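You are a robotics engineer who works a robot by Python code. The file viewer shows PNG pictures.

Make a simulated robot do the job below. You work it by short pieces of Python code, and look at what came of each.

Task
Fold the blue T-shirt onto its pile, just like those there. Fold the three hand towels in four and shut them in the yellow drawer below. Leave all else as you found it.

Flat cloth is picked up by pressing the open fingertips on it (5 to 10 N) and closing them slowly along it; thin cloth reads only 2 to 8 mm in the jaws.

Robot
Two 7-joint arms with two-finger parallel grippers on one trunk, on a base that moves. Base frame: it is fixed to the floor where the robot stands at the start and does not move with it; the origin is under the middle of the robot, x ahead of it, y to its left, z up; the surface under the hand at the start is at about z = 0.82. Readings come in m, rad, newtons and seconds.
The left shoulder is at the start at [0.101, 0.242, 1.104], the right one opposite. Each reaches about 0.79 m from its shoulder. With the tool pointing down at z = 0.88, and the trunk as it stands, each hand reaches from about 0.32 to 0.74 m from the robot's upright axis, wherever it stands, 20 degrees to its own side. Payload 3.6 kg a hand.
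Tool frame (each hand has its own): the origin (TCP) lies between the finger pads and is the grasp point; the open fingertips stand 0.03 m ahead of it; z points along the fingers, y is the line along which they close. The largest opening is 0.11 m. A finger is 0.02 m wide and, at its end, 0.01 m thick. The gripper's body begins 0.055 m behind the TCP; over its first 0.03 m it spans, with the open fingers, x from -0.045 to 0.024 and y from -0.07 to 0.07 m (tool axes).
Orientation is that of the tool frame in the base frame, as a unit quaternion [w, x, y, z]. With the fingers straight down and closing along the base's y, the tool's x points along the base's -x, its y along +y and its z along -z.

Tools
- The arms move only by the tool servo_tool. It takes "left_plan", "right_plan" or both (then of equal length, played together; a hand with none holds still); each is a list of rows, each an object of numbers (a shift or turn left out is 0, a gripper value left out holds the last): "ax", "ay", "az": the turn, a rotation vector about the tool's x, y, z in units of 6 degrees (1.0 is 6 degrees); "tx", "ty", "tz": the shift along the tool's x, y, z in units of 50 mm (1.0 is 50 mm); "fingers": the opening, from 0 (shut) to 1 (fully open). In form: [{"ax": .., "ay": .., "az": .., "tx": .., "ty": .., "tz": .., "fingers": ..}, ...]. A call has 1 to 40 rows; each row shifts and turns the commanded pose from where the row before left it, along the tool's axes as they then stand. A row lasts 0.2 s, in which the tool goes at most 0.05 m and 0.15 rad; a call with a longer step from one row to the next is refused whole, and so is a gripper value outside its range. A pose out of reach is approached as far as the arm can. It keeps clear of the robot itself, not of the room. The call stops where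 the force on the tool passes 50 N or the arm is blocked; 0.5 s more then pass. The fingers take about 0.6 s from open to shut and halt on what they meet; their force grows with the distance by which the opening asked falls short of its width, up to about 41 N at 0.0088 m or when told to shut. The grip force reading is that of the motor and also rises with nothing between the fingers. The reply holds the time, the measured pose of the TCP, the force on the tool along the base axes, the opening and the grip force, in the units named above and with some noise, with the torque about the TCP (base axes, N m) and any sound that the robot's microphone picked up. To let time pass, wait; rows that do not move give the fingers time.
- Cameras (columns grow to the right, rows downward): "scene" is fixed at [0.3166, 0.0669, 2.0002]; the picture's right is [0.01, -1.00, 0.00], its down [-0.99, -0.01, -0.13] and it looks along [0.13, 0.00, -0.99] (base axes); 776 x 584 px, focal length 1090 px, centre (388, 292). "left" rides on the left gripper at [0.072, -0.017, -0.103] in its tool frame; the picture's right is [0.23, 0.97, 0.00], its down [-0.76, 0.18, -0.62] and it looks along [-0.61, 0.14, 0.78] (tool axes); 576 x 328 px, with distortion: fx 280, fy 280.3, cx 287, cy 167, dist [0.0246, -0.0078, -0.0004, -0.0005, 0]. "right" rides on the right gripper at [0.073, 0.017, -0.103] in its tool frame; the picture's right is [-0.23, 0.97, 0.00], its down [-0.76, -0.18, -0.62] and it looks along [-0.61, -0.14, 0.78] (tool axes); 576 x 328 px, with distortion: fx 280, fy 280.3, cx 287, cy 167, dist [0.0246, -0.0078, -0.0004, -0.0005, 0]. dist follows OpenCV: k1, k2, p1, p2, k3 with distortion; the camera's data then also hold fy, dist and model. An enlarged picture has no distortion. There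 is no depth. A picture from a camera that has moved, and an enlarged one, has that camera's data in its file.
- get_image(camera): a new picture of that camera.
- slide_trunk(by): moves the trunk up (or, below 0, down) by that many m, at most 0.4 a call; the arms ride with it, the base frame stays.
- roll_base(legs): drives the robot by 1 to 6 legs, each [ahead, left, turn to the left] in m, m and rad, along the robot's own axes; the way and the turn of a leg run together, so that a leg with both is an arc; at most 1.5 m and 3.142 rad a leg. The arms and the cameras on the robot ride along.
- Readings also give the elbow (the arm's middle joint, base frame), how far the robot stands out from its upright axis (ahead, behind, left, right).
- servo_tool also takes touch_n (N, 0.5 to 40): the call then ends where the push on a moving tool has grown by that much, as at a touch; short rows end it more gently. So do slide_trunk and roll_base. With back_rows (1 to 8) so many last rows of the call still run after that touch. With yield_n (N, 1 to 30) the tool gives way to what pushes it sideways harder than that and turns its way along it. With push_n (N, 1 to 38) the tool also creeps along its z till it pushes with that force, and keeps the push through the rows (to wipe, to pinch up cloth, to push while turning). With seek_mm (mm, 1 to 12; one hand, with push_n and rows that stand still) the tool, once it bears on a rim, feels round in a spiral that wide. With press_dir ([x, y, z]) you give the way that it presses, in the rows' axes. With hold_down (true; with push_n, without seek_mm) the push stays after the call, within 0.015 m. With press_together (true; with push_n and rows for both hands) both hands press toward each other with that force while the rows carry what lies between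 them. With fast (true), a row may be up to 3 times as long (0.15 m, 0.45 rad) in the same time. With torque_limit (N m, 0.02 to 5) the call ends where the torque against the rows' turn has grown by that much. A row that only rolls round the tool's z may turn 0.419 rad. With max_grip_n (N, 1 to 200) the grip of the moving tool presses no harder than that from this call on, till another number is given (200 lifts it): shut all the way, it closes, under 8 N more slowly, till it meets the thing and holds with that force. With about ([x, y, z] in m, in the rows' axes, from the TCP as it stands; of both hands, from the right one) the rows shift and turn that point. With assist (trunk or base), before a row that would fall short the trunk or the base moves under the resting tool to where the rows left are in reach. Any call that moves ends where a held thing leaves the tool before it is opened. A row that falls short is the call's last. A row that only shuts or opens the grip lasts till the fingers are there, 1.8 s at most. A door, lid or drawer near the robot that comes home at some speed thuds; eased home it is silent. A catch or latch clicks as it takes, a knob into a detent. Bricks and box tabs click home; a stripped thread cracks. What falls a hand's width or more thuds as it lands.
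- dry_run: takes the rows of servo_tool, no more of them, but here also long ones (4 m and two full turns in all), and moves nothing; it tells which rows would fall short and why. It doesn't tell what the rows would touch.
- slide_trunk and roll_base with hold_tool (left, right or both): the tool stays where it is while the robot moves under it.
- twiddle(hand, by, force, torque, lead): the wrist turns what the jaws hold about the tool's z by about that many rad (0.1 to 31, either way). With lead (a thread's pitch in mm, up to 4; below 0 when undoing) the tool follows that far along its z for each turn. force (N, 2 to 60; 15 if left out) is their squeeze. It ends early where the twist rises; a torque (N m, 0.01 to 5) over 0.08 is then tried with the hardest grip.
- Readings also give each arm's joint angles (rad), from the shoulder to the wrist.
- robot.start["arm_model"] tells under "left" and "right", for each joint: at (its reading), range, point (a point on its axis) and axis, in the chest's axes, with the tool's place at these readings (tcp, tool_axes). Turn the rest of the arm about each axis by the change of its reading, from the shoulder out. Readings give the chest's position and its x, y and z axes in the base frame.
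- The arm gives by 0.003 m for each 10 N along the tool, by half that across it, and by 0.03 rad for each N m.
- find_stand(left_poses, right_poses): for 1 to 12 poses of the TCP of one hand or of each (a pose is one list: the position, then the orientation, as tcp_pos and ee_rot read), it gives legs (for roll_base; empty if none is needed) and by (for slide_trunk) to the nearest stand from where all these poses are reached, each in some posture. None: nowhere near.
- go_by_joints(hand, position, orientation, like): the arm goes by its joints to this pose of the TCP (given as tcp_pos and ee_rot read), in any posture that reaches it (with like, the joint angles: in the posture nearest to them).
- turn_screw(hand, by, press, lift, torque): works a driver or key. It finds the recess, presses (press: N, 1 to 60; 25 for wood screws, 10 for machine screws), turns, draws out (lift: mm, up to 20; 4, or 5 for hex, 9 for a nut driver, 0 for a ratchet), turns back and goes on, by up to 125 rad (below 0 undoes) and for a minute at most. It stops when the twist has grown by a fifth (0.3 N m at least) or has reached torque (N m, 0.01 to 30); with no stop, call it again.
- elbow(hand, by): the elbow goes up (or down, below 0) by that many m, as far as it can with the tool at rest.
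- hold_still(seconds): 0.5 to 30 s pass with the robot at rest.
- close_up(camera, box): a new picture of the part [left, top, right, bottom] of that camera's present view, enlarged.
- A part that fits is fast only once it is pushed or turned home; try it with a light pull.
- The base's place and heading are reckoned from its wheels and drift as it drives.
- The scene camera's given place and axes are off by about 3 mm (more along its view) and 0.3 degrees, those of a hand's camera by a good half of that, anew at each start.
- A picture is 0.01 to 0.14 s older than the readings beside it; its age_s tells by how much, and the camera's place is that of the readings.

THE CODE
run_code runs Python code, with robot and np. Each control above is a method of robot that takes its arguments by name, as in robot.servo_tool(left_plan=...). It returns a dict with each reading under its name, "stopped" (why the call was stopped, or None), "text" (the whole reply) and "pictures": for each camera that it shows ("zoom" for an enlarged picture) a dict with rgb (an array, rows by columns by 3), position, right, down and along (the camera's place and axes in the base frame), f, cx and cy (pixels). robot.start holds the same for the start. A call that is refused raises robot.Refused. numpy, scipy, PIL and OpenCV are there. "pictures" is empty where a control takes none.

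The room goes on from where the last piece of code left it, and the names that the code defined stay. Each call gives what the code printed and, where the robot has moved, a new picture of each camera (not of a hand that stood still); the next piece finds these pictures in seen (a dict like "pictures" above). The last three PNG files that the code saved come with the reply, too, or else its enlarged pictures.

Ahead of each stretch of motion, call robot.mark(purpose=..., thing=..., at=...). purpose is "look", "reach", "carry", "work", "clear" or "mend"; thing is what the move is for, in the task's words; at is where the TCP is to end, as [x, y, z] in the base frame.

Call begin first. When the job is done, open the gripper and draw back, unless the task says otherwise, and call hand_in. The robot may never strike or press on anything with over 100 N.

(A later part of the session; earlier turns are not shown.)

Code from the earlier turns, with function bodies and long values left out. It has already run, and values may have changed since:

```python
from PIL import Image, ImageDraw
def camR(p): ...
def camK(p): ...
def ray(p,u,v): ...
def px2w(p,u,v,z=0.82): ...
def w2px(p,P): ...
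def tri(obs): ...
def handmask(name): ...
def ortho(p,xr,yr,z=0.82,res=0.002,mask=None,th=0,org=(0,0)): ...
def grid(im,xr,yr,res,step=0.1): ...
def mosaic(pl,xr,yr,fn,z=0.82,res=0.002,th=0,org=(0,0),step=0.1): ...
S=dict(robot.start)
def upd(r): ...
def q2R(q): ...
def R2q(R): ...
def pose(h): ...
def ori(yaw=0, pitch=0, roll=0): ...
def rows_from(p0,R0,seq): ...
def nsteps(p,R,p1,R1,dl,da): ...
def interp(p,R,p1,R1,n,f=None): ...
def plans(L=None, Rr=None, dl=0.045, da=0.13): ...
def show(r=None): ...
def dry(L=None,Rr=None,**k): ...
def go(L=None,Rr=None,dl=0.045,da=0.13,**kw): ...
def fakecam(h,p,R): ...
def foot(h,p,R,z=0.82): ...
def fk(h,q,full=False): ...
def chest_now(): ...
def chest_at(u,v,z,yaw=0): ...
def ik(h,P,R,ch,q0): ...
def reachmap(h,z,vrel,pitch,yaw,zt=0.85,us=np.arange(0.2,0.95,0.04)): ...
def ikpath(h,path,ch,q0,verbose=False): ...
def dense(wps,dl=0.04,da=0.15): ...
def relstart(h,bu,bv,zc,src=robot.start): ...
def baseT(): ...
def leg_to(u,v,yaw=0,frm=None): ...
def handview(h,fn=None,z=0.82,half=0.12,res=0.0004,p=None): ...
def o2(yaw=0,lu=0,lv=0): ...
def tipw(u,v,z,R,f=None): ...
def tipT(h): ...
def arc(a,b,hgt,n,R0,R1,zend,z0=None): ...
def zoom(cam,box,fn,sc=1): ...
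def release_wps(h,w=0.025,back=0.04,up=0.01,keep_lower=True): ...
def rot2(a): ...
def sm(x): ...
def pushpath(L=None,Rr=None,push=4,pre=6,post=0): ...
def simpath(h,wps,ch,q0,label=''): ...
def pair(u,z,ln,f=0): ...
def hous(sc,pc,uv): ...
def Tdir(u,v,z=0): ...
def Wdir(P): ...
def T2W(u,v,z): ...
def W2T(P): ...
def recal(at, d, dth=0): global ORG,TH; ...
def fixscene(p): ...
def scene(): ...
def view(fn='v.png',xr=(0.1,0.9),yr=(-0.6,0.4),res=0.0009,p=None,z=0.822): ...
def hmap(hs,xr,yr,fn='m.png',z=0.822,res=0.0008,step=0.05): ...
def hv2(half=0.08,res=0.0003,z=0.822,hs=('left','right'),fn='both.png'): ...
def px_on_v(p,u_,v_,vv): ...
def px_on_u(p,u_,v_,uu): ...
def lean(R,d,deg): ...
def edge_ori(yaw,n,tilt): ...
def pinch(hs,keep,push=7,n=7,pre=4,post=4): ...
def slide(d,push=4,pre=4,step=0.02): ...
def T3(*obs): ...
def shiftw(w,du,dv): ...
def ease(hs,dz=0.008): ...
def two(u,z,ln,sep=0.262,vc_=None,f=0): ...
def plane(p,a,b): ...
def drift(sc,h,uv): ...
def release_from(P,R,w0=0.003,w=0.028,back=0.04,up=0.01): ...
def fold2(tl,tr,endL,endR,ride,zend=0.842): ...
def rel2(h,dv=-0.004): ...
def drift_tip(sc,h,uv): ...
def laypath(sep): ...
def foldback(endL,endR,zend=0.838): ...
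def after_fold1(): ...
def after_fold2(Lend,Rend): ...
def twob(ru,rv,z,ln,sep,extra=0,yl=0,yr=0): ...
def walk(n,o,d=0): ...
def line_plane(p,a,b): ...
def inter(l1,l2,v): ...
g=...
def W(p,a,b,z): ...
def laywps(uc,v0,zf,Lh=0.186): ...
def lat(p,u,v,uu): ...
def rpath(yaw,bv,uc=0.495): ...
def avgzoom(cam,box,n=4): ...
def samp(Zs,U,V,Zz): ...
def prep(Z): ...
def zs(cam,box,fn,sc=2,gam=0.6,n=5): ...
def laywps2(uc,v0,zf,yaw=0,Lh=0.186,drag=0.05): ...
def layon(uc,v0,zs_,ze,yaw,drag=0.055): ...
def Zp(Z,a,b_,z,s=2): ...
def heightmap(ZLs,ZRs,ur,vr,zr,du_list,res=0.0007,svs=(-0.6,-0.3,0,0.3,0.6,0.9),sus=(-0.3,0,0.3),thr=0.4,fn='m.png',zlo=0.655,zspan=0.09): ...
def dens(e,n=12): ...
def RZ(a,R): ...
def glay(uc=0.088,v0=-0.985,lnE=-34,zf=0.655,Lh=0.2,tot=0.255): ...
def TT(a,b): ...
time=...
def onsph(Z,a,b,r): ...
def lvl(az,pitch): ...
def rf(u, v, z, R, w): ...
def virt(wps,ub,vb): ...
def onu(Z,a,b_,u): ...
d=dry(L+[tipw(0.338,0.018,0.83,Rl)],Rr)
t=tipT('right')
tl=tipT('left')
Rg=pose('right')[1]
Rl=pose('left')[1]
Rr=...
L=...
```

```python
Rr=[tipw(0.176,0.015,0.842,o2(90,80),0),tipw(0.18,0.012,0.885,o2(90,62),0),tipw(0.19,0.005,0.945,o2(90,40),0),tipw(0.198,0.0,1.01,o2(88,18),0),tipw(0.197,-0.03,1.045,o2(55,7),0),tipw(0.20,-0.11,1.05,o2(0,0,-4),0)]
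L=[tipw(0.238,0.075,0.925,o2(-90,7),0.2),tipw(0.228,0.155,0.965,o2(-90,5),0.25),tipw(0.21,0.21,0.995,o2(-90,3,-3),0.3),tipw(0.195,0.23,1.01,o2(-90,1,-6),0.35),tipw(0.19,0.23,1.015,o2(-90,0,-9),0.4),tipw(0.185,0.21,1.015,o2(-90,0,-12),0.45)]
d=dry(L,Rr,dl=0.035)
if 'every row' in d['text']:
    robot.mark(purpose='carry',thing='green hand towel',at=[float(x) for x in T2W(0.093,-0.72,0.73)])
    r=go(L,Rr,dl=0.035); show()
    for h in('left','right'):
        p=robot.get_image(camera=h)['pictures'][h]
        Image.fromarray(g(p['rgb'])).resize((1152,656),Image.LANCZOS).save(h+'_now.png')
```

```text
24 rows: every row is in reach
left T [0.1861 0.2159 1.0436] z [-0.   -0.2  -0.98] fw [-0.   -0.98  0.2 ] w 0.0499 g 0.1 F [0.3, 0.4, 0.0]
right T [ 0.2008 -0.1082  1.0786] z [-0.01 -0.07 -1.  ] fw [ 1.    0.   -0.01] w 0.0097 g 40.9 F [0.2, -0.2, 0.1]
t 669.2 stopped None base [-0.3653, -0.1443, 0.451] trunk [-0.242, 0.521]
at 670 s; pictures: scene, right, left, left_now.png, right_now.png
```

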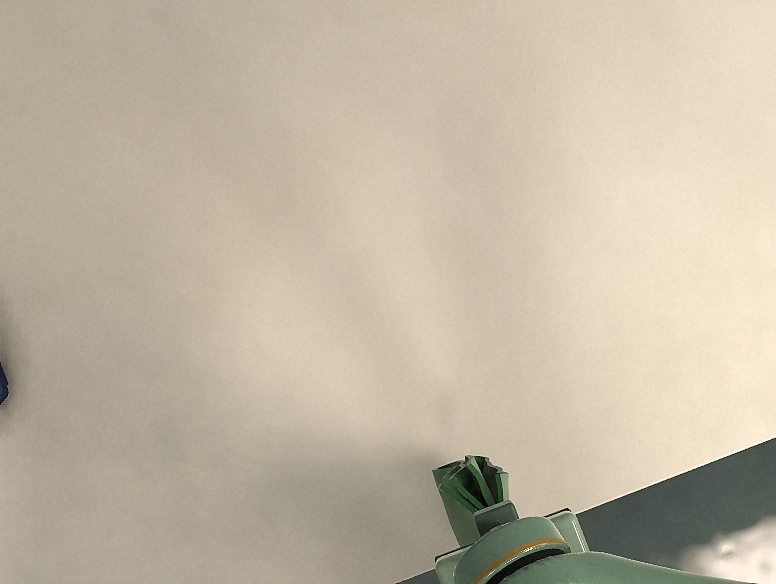

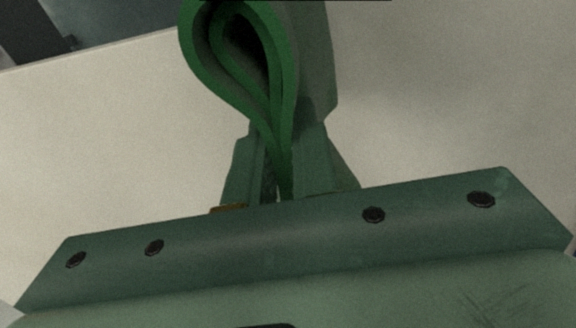

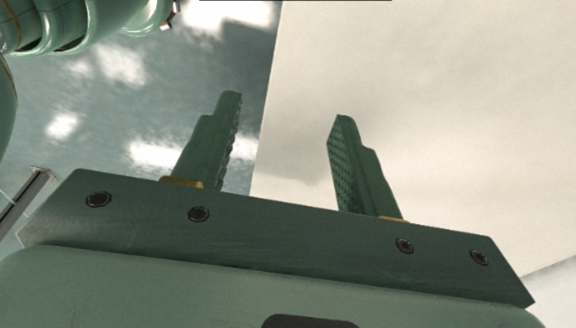

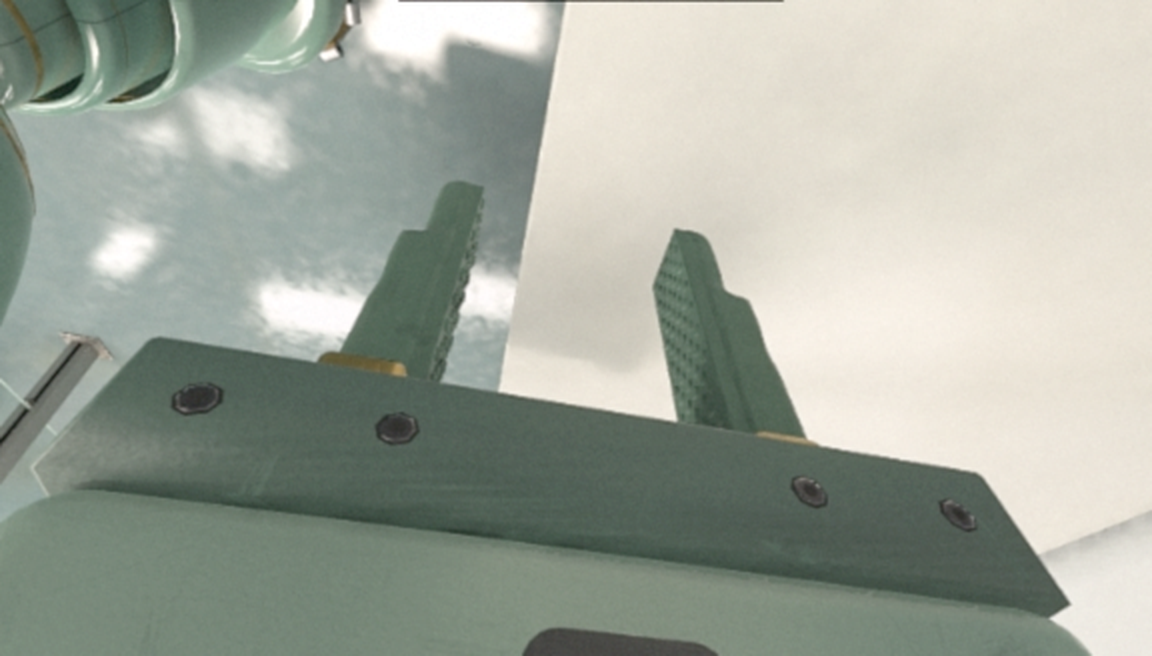

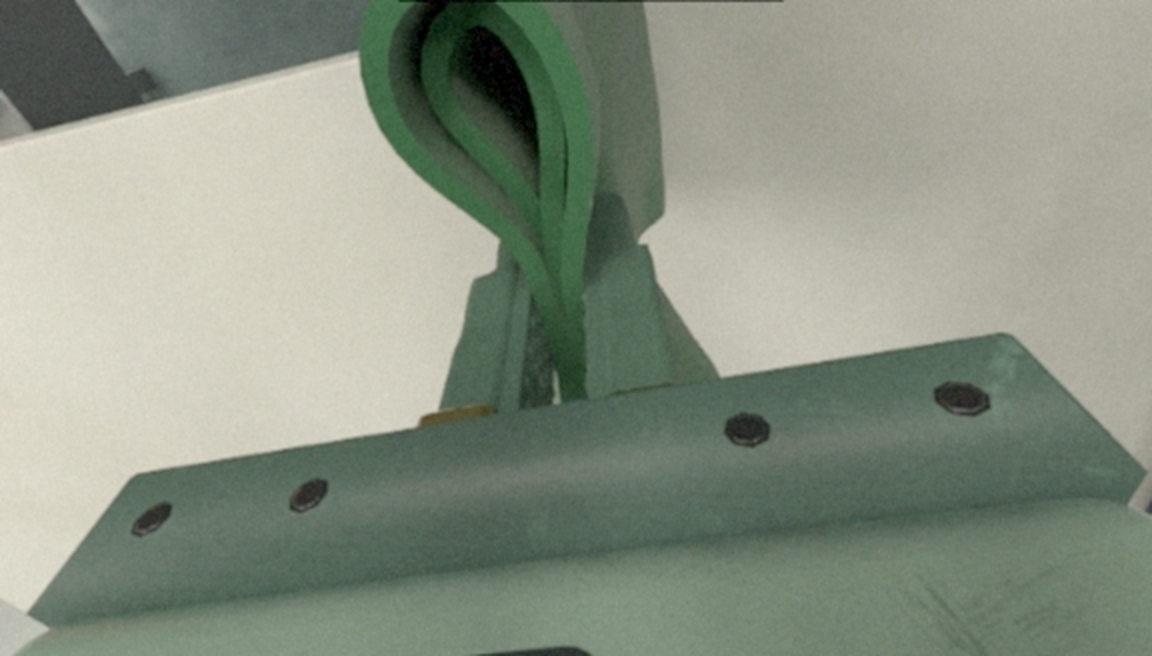

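```python
ZR=zs('right',[170,0,380,210],'a.png',sc=2,gam=0.5,n=2)
b=baseT(); l1=leg_to(-0.495,-0.22,0.3); l2=leg_to(-0.495,-0.645,0.3,frm=(-0.495,-0.22,0.3))
r=upd(robot.roll_base(legs=[l1,l2])); show(); print(baseT(),tipT('left'),tipT('right'))
for h in('left','right'):
    p=robot.get_image(camera=h)['pictures'][h]
    Image.fromarray(g(p['rgb'])).resize((1152,656),Image.LANCZOS).save(h+'_now.png')
```

```text
left T [ 0.0455 -0.4245  1.0436] z [-0.   -0.21 -0.98] fw [-0.   -0.98  0.21] w 0.0499 g 0.1 F [0.2, 0.5, -0.2]
right T [ 0.0594 -0.7485  1.0791] z [-0.   -0.07 -1.  ] fw [ 1.  0. -0.] w 0.0097 g 41.2 F [0.2, -0.3, -0.1]
t 676.2 stopped None base [-0.2189, -0.7843, 0.452] trunk [-0.242, 0.521]
[-0.4943 -0.6426  0.4977] [ 0.0453 -0.4308  1.0143] [ 0.0593 -0.7507  1.0492]
at 677 s; pictures: scene, right, left, a.png, left_now.png, right_now.png
```

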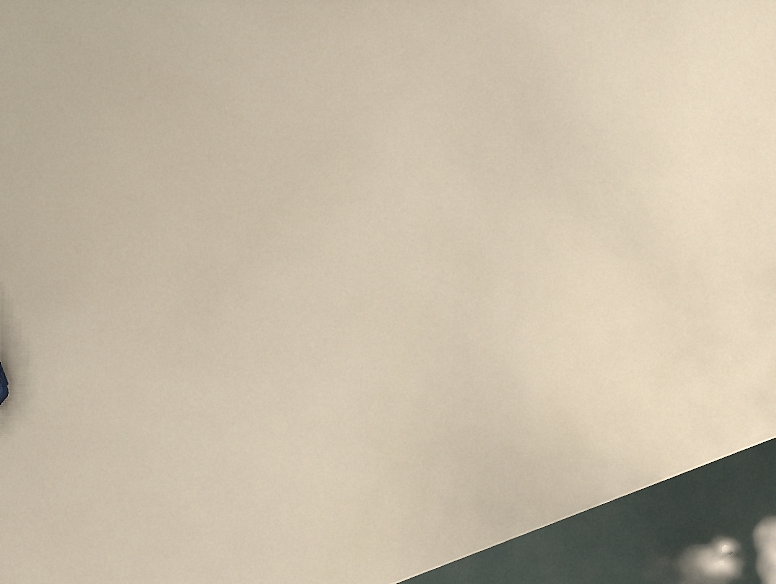

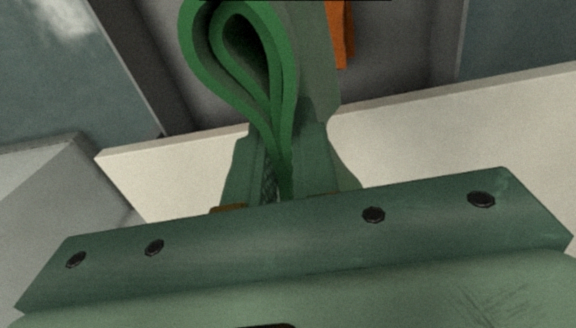

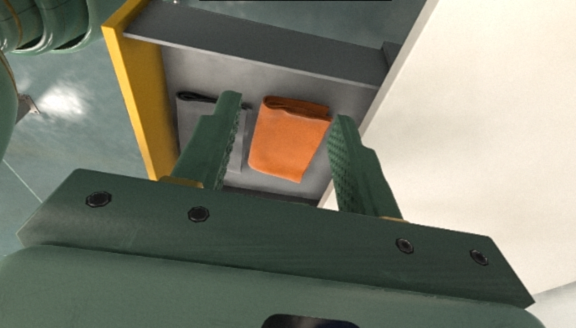

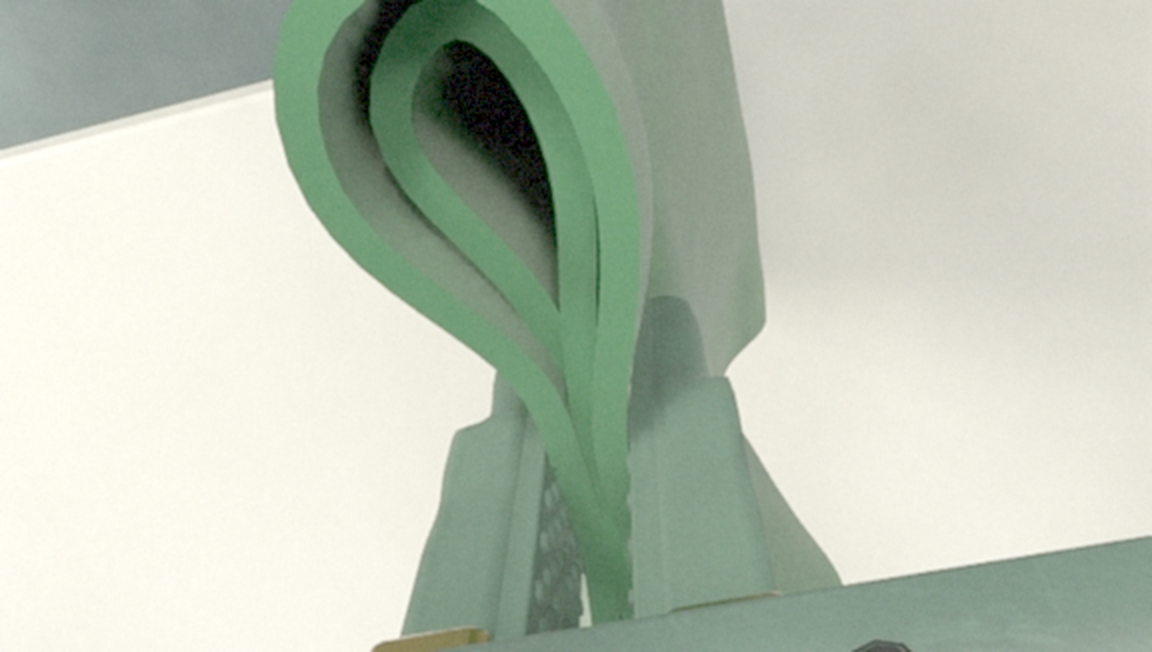

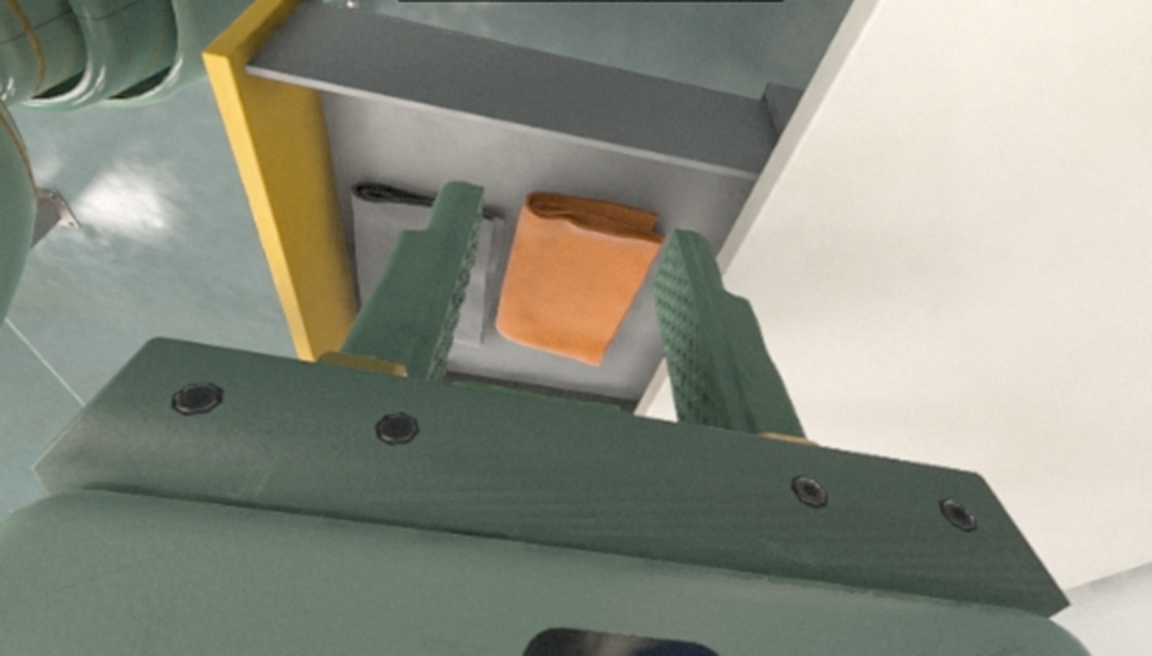

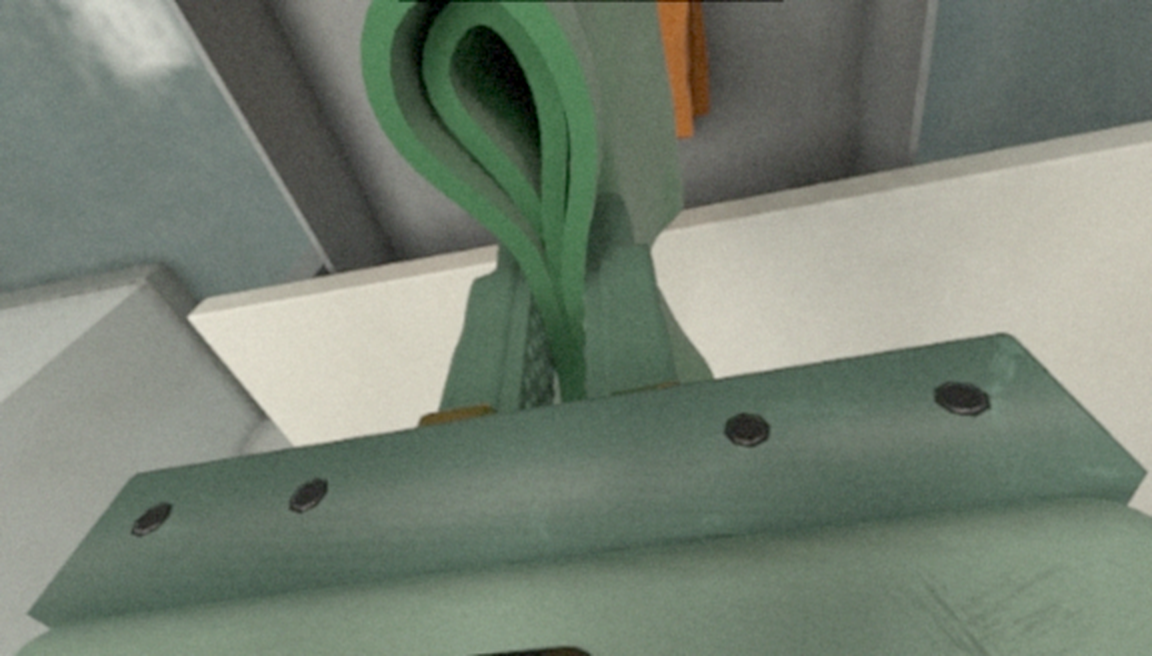

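```python
pL=robot.get_image(camera='left')['pictures']['left']; pR=robot.get_image(camera='right')['pictures']['right']
def Q(p,a,b_,z): return W2T(px2w(p,a/2,b_/2,z)).round(3)
print('orange',Q(pL,530,197,0.68),Q(pL,657,215,0.663),Q(pL,664,238,0.68),Q(pL,602,364,0.685),Q(pL,498,328,0.68))
print('grey',Q(pL,354,188,0.675),Q(pL,505,215,0.668),Q(pL,483,343,0.668))
print('slab L',Q(pL,908,0,0.8205),Q(pL,800,170,0.8205),Q(pL,725,272,0.8205),'slab R',Q(pR,190,318,0.8205),Q(pR,480,270,0.8205),Q(pR,1100,150,0.8205))
print('wall L top',Q(pL,250,70,0.77),Q(pL,755,176,0.77),Q(pR,930,30,0.77),'wall R',Q(pR,200,50,0.77),Q(pR,325,265,0.77))
print('front',Q(pL,205,55,0.785),Q(pL,300,355,0.785),Q(pL,222,58,0.785))
print('orange R',Q(pR,692,135,0.68),Q(pR,710,112,0.663))
print('green bottom edge',[ (z,Q(pL,450,385,z),Q(pL,620,407,z)) for z in(0.86,0.87,0.88)])
hmap([('x',pL)],(-0.25,0.3),(-1.1,-0.5),'m.png',z=0.675,res=0.0007)
```

```text
orange [ 0.038 -0.674  0.68 ] [ 0.169 -0.676  0.663] [ 0.18  -0.689  0.68 ] [ 0.173 -0.911  0.685] [ 0.03  -0.881  0.68 ]
grey [-0.133 -0.712  0.675] [ 0.016 -0.712  0.668] [ 0.014 -0.932  0.668]
slab L [ 0.196 -0.406  0.82 ] [ 0.196 -0.505  0.82 ] [ 0.188 -0.597  0.82 ] slab R [ 0.195 -1.139  0.82 ] [ 0.194 -0.874  0.82 ] [ 0.184 -0.466  0.82 ]
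wall L top [-0.158 -0.554  0.77 ] [ 0.194 -0.545  0.77 ] [ 0.107 -0.552  0.77 ] wall R [ 0.015 -1.028  0.77 ] [ 0.193 -1.031  0.77 ]
front [-0.176 -0.542  0.785] [-0.166 -0.854  0.785] [-0.166 -0.541  0.785]
orange R [ 0.176 -0.698  0.68 ] [ 0.166 -0.679  0.663]
green bottom edge [(0.86, array([-0.002, -0.749,  0.86 ]), array([ 0.148, -0.74 ,  0.86 ])), (0.87, array([-0.001, -0.734,  0.87 ]), array([ 0.143, -0.725,  0.87 ])), (0.88, array([ 0.   , -0.718,  0.88 ]), array([ 0.139, -0.71 ,  0.88 ]))]
at 680 s; pictures: m.png
```

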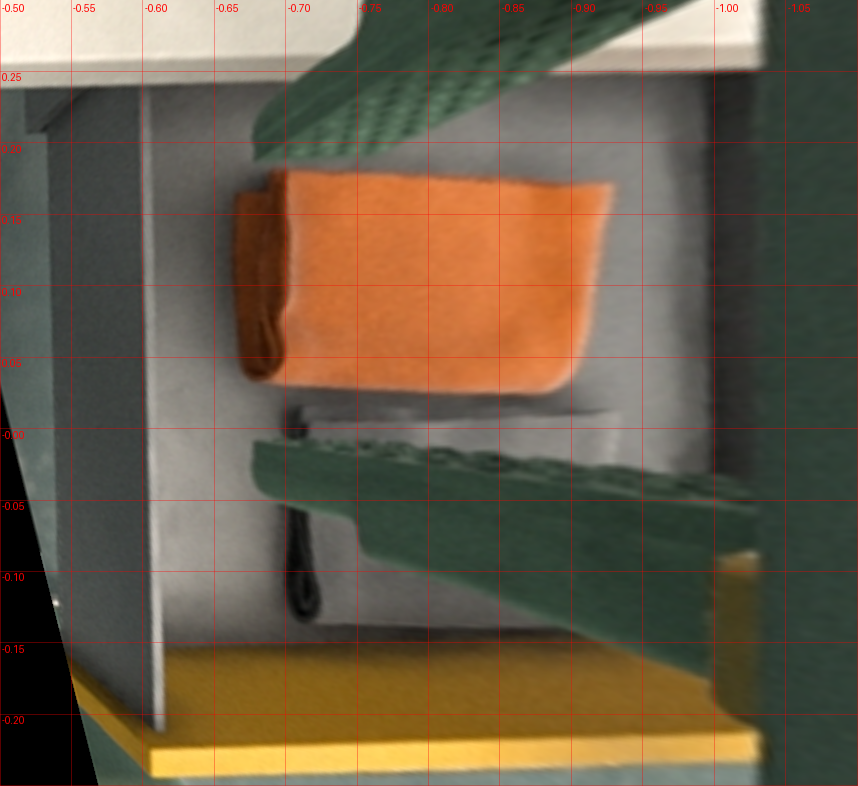

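```python
v0=-0.905; zs_=0.685
pre=[tipw(0.066,-0.81,1.02,o2(0,0,-6),0),tipw(0.076,-0.87,0.97,o2(0,0,-8),0),tipw(0.084,v0+0.005,0.92,o2(0,0,-9),0),tipw(0.088,v0,zs_+0.205,o2(0,0,-10),0)]
st=[(0.002,0.188,-10,0.089),(0.014,0.177,-13,0.09),(0.04,0.164,-18,0.091),(0.07,0.142,-23,0.092),(0.11,0.10,-29,0.094),(0.145,0.061,-34,0.096),(0.168,0.033,-38,0.097),(0.176,0.021,-40,0.097)]
lay=[tipw(u_,v0+x,zs_+h,o2(0,0,ln),0) for x,h,ln,u_ in st]
d=dry(None,pre+lay,dl=0.025)
if 'every row' in d['text']:
    r=go(None,pre,dl=0.025); show(); print(tipT('right'))
    ZL=zs('left',[200,70,400,215],'a.png',sc=2,gam=0.7,n=1)
```

```text
27 rows: right hand would fall short: row 26, 27 (row 26: joint 2 at its end (1 is at the shoulder); short by 0.016 m and 0.035 rad; the last pose is in reach with the trunk moved by -0.1 m; with assist the robot looks for a place from which the rows are in reach)
at 680 s; pictures: scene
```

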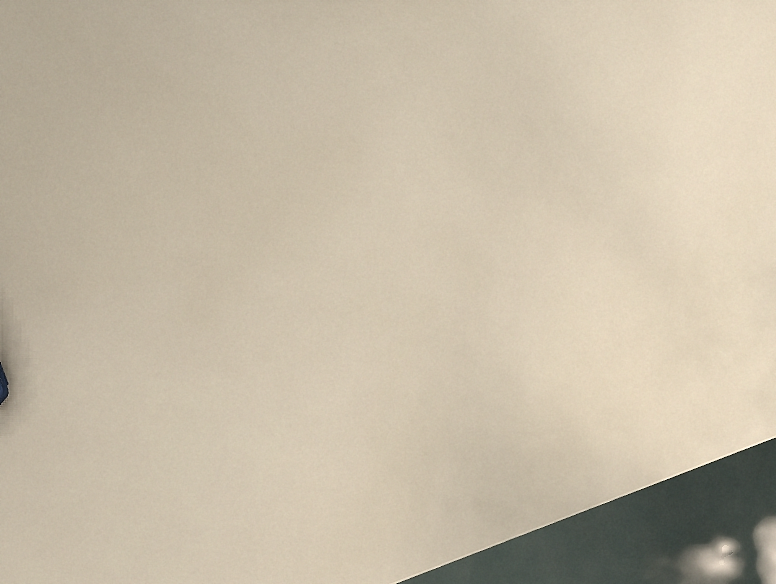

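```python
b=baseT()
def mk(le):
    st=[(0.002,0.188,-10,0.089),(0.014,0.177,-13,0.09),(0.04,0.164,-18,0.091),(0.07,0.142,-23,0.092),(0.11,0.10,-28,0.094),(0.145,0.061,le+4,0.096),(0.168,0.033,le+1,0.097),(0.176,0.021,le,0.097)]
    lay=[tipw(u_,v0+x,zs_+h,o2(0,0,ln),0) for x,h,ln,u_ in st]
    rel=release_from(lay[-1][0],lay[-1][1],w0=0.0097,w=0.036,back=0.045,up=0.008)
    return lay,rel
for dv in(0,0.03,0.06):
    for le in(-40,-35,-30):
        lay,rel=mk(le)
        t=robot.dry_run(**plans(None,virt(pre+lay+rel,b[0],b[1]+dv),0.03))['text']; print(dv,le,t[:150])
```

```text
0 -40 right hand would fall short: row 23, 24 (row 23: the arm is stretched; short by 0.02 m and 0.035 rad; the last pose is in reach with the trunk moved b
0 -35 right hand would fall short: row 23, 24 (row 23: joint 2 at its end (1 is at the shoulder); short by 0.005 m and 0.0 rad; the last pose is in reach wi
0 -30 every row is in reach
0.03 -40 right hand would fall short: row 25, 27, 29, 30 (row 25: joint 2 at its end (1 is at the shoulder); short by 0.017 m and 0.017 rad; the last pose is i
0.03 -35 every row is in reach
0.03 -30 every row is in reach
0.06 -40 every row is in reach
0.06 -35 every row is in reach
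0.06 -30 every row is in reach
at 680 s; pictures: scene
```

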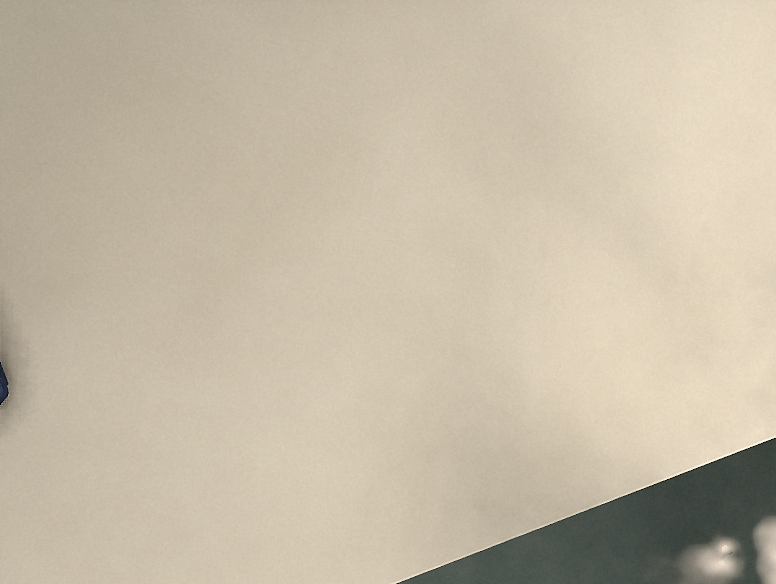

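```python
for le in(-33,-30):
    lay,rel=mk(le); d=dry(None,pre+lay+rel,dl=0.03)
    if 'every row' in d['text']: print(le); break
r=go(None,pre,dl=0.03); show(); print(tipT('right'))
time.sleep(0.8)
ZL=zs('left',[200,70,400,215],'a.png',sc=2,gam=0.7,n=1)
```

```text
29 rows: right hand would fall short: row 24 (row 24: the arm is stretched; short by 0.013 m and 0.017 rad; another posture of the arm reaches the last pose; with assist the robot looks for a place from which the rows are in reach)
29 rows: every row is in reach
-30
left T [ 0.0454 -0.4252  1.044 ] z [-0.   -0.21 -0.98] fw [-0.   -0.98  0.21] w 0.0499 g 0.1 F [0.2, 0.2, -0.1]
right T [ 0.0873 -0.9001  0.9193] z [-0.   -0.17 -0.99] fw [ 1.   -0.01 -0.  ] w 0.0097 g 41.3 F [0.0, -0.4, -0.4]
t 682.0 stopped None base [-0.219, -0.7839, 0.452] trunk [-0.242, 0.521]
[ 0.0872 -0.9052  0.8897]
at 683 s; pictures: scene, right, a.png
```

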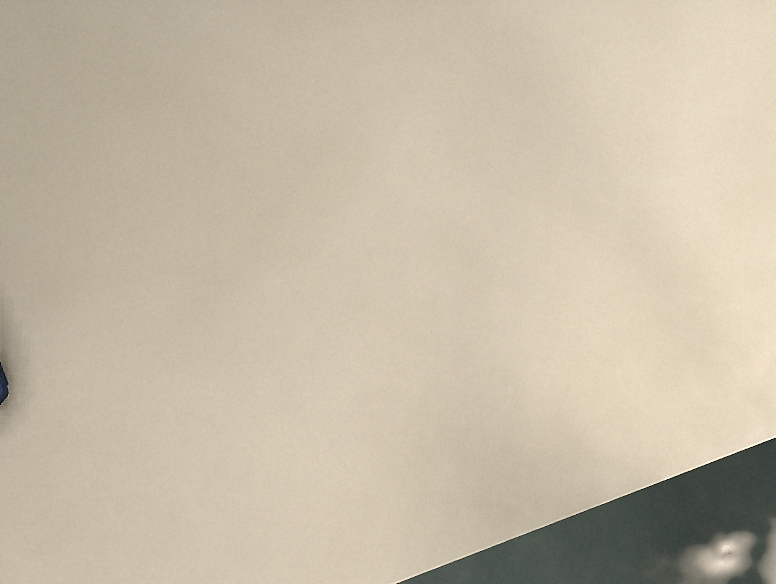

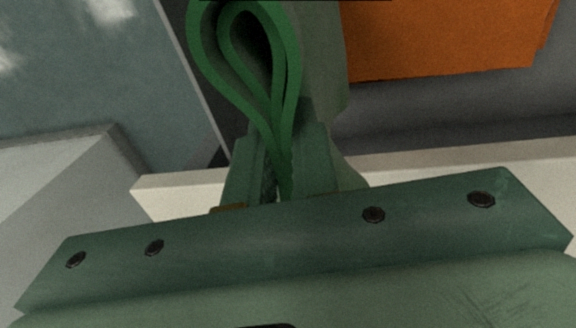

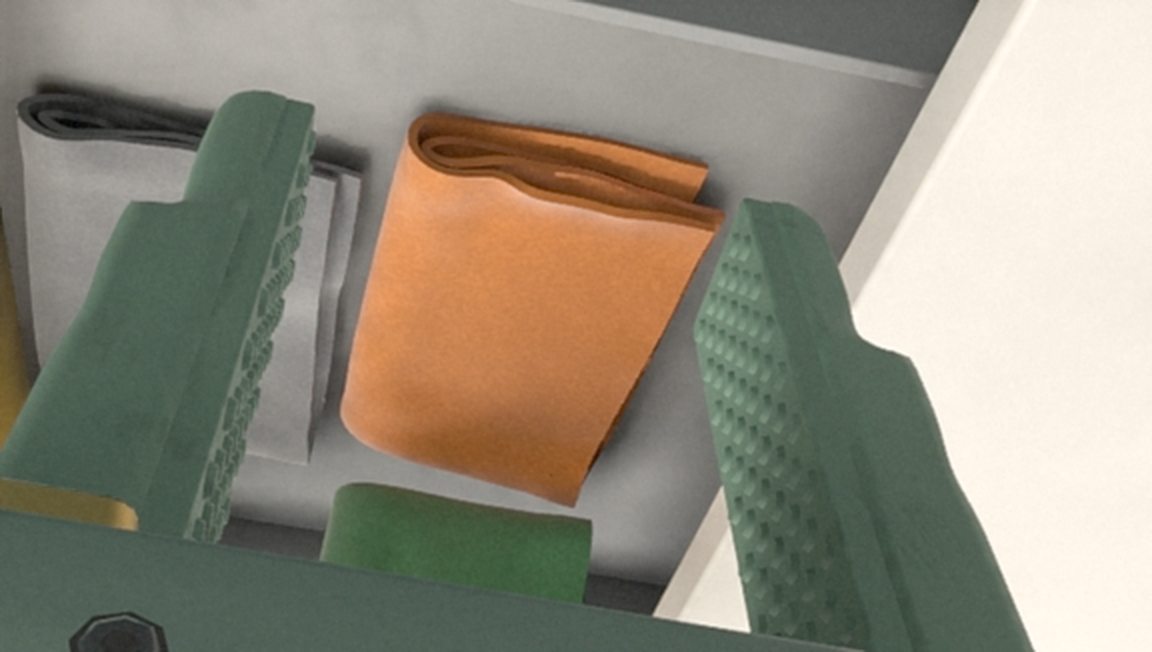

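```python
for z in(0.70,0.71,0.72): print(z,Zp(ZL,345,485,z),Zp(ZL,592,520,z))
print('orange end',Zp(ZL,350,435,0.685),Zp(ZL,450,478,0.68),Zp(ZL,575,505,0.68))
pR=robot.get_image(camera='right')['pictures']['right']
print('green far-bottom corner (R)',[Q(pR,696,210,z) for z in(0.70,0.71,0.72)])
print(T3((ZL,592/2,520/2),(pR,348,105)))
```

```text
0.7 [ 0.036 -0.911  0.7  ] [ 0.178 -0.904  0.7  ]
0.71 [ 0.036 -0.898  0.71 ] [ 0.175 -0.891  0.71 ]
0.72 [ 0.036 -0.884  0.72 ] [ 0.171 -0.877  0.72 ]
orange end [ 0.034 -0.885  0.685] [ 0.095 -0.914  0.68 ] [ 0.171 -0.919  0.68 ]
green far-bottom corner (R) [array([ 0.183, -0.883,  0.7  ]), array([ 0.178, -0.883,  0.71 ]), array([ 0.172, -0.882,  0.72 ])]
(array([ 0.173, -0.882,  0.717]), array([0.0009, 0.0009]))
at 685 s; pictures: none, as the robot has not moved
```

```python
c0=-0.894
for le in(-31,-29,-27):
    st=[(-0.012,0.184,-10,0.088),(-0.006,0.171,-11,0.088),(0.013,0.167,-14,0.089),(0.04,0.156,-18,0.09),(0.07,0.135,-22,0.091),(0.11,0.095,-25,0.093),(0.143,0.058,le+2,0.095),(0.162,0.033,le,0.096),(0.168,0.021,le,0.096)]
    lay=[tipw(u_,c0+x,zs_+h,o2(0,0,ln),0) for x,h,ln,u_ in st]
    rel=release_from(lay[-1][0],lay[-1][1],w0=0.0097,w=0.036,back=0.045,up=0.008)
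    d=dry(None,lay+rel,dl=0.025)
    if 'every row' in d['text']: print(le); break
if 'every row' in d['text']:
    r=go(None,lay,dl=0.025); show(); print(tipT('right'))
    ZL=zs('left',[200,70,400,215],'a.png',sc=2,gam=0.7,n=1)
    p=robot.get_image(camera='right')['pictures']['right']; Image.fromarray(g(p['rgb'])).resize((1152,656),Image.LANCZOS).save('b.png')
```

```text
22 rows: right hand would fall short: row 16 (row 16: joint 2 at its end (1 is at the shoulder); short by 0.01 m and 0.0 rad; another posture of the arm reaches the last pose; with assist the robot looks for a place from which the rows are in reach)
22 rows: every row is in reach
-29
left T [ 0.0454 -0.4252  1.044 ] z [-0.   -0.21 -0.98] fw [-0.   -0.98  0.21] w 0.0499 g 0.1 F [0.4, 0.1, -0.1]
right T [ 0.0947 -0.7129  0.7317] z [ 0.01 -0.49 -0.87] fw [1.   0.01 0.  ] w 0.0097 g 40.6 F [0.4, -0.9, 1.4]
t 688.6 stopped None base [-0.219, -0.7839, 0.452] trunk [-0.242, 0.521]
[ 0.0949 -0.7276  0.7056]
at 689 s; pictures: scene, right, a.png, b.png
```

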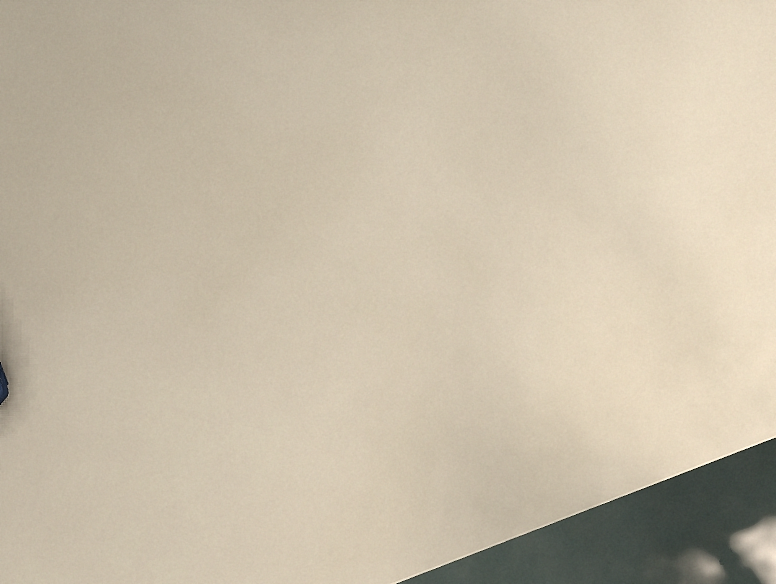

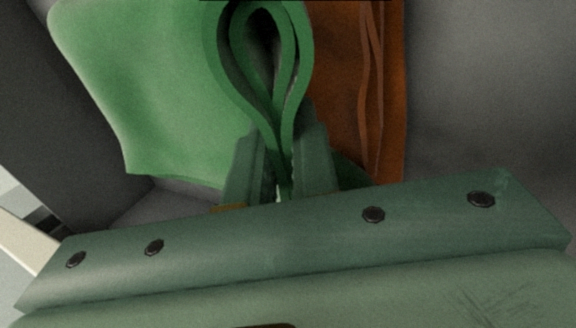

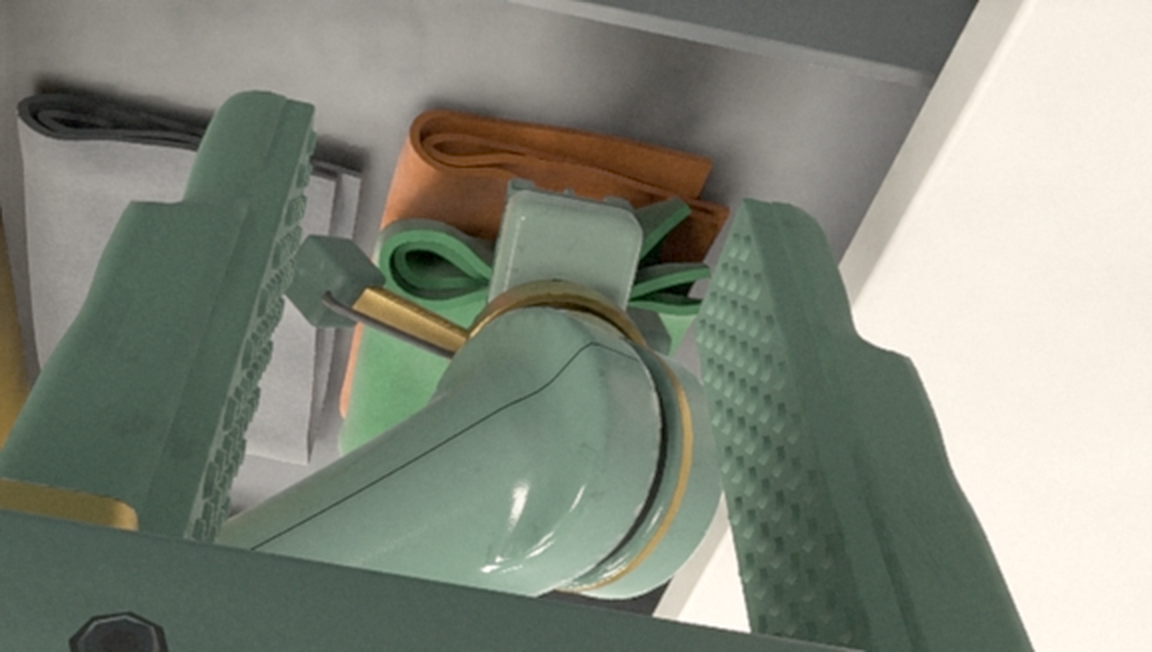

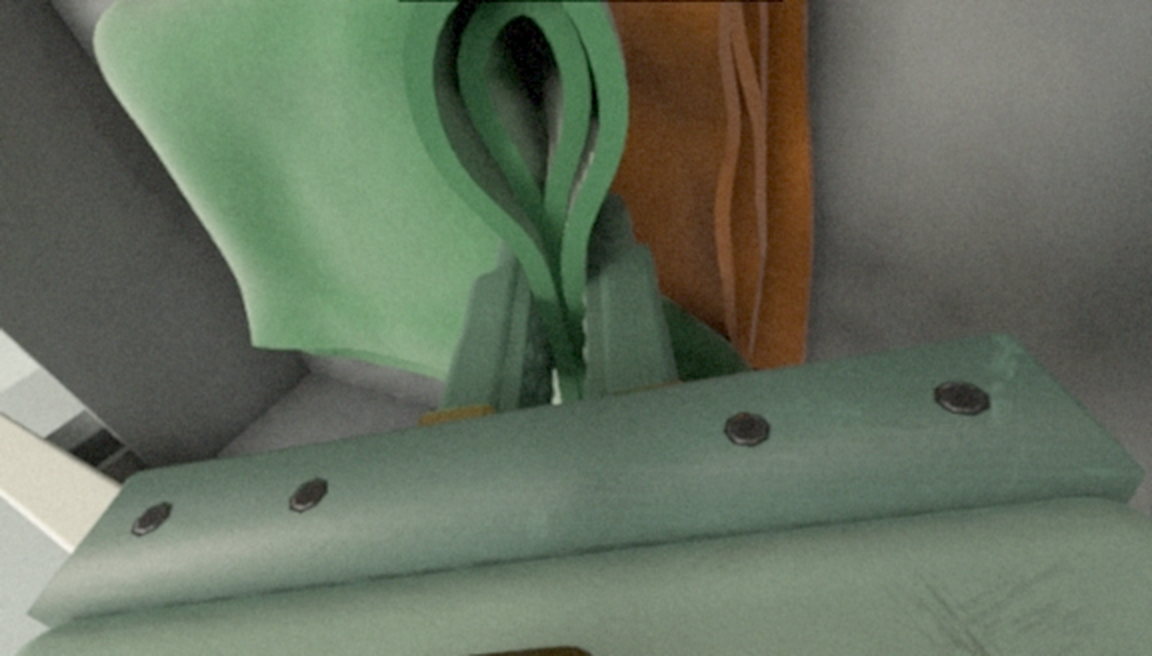

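```python
P,R=pose('right'); t=tipT('right')
ok=False
for ex in(0.012,0.006,0.0):
    rel=release_from(P,R,w0=S['right_width'],w=0.038,back=0.046,up=0.006)
    rel=rel[:3]+[(rel[3][0]+Tdir(0,ex*0.6),R,rel[3][2]),(rel[4][0]+Tdir(0,ex),R,rel[4][2])]
    rise=[tipw(0.085,t[1]+0.018,0.80,o2(0,0,-24)),tipw(0.05,-0.74,0.86,o2(0,0,-12)),tipw(0.0,-0.79,0.90,o2(0,0,0),0.6)]
    d=dry(None,rel+rise,dl=0.03)
    if 'every row' in d['text']: ok=True; print(ex); break
if ok:
    robot.mark(purpose='clear',thing='green hand towel',at=[float(x) for x in rise[-1][0]])
    r=go(None,rel+rise,dl=0.03); show()
    ZL=zs('left',[200,70,400,215],'a.png',sc=2,gam=0.7,n=2)
    p=robot.get_image(camera='right')['pictures']['right']; Image.fromarray(g(p['rgb'])).resize((1152,656),Image.LANCZOS).save('b.png')
```

```text
13 rows: every row is in reach
0.012
left T [ 0.0453 -0.4251  1.044 ] z [-0.   -0.21 -0.98] fw [-0.   -0.98  0.21] w 0.0499 g 0.0 F [0.5, 0.1, -0.2]
right T [ 0.0007 -0.7898  0.9306] z [ 0.01  0.01 -1.  ] fw [1.   0.   0.01] w 0.0658 g 0.1 F [0.1, -0.2, 0.6]
t 691.8 stopped None base [-0.219, -0.7839, 0.452] trunk [-0.242, 0.521]
at 692 s; pictures: scene, right, a.png, b.png
```

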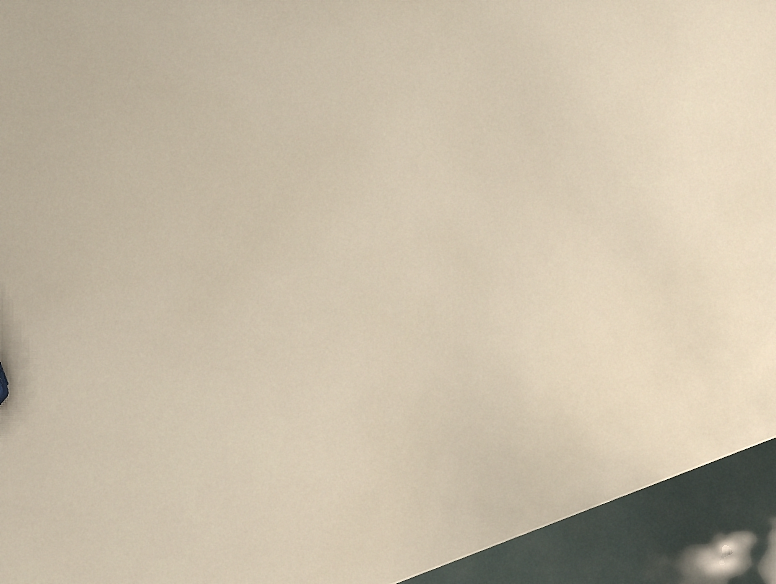

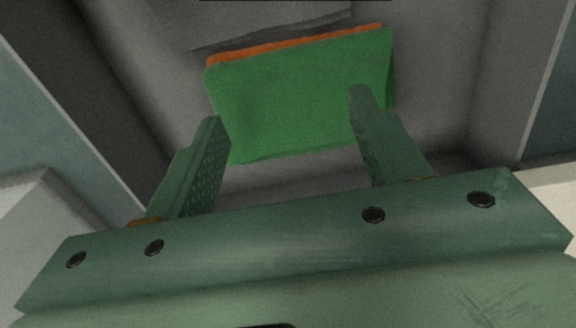

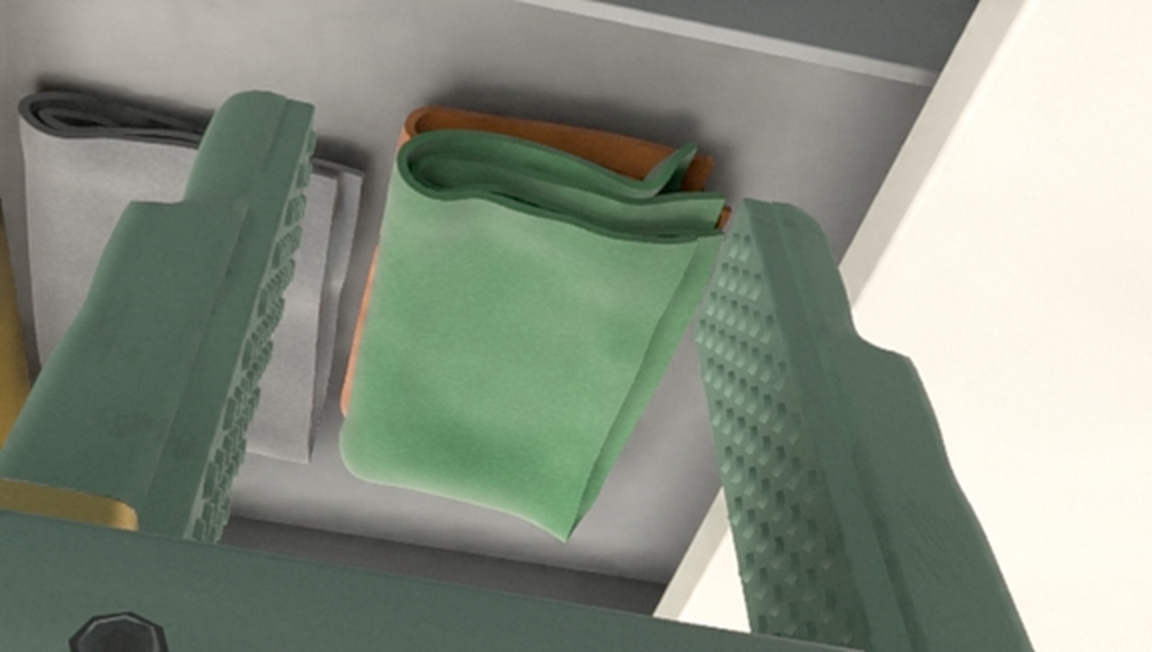

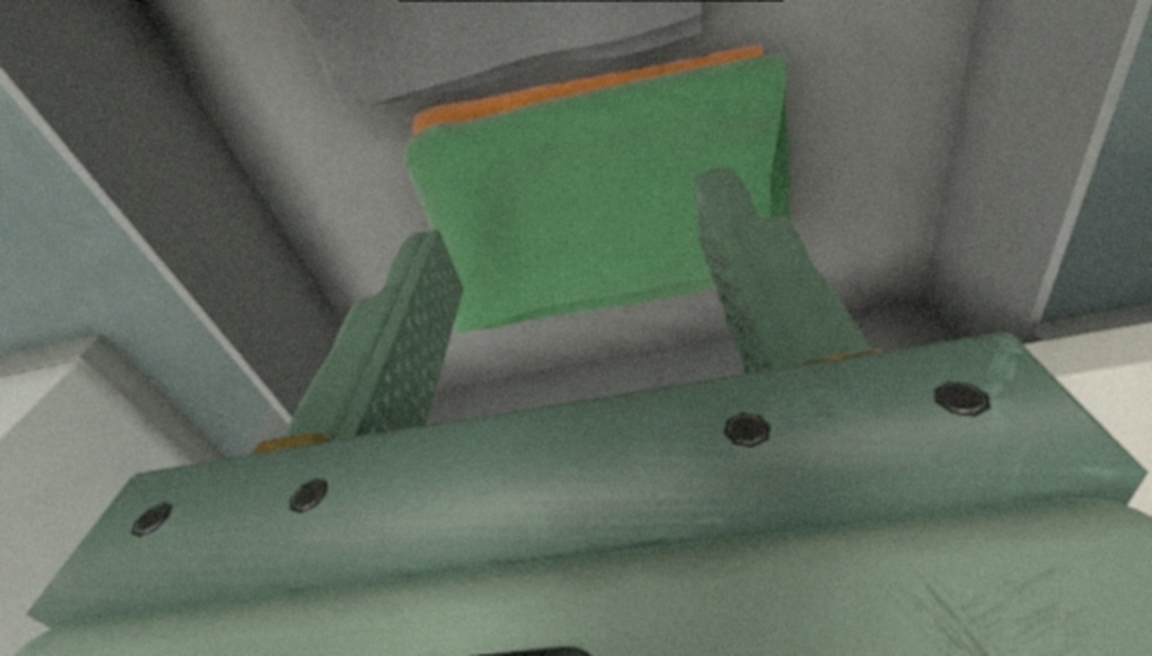

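```python
ZL=zs('left',[245,85,345,142],'a.png',sc=2,gam=0.7,n=4)
ZR=zs('right',[190,10,420,175],'b.png',sc=2,gam=0.6,n=4)
```

```text
at 692 s; pictures: a.png, b.png
```

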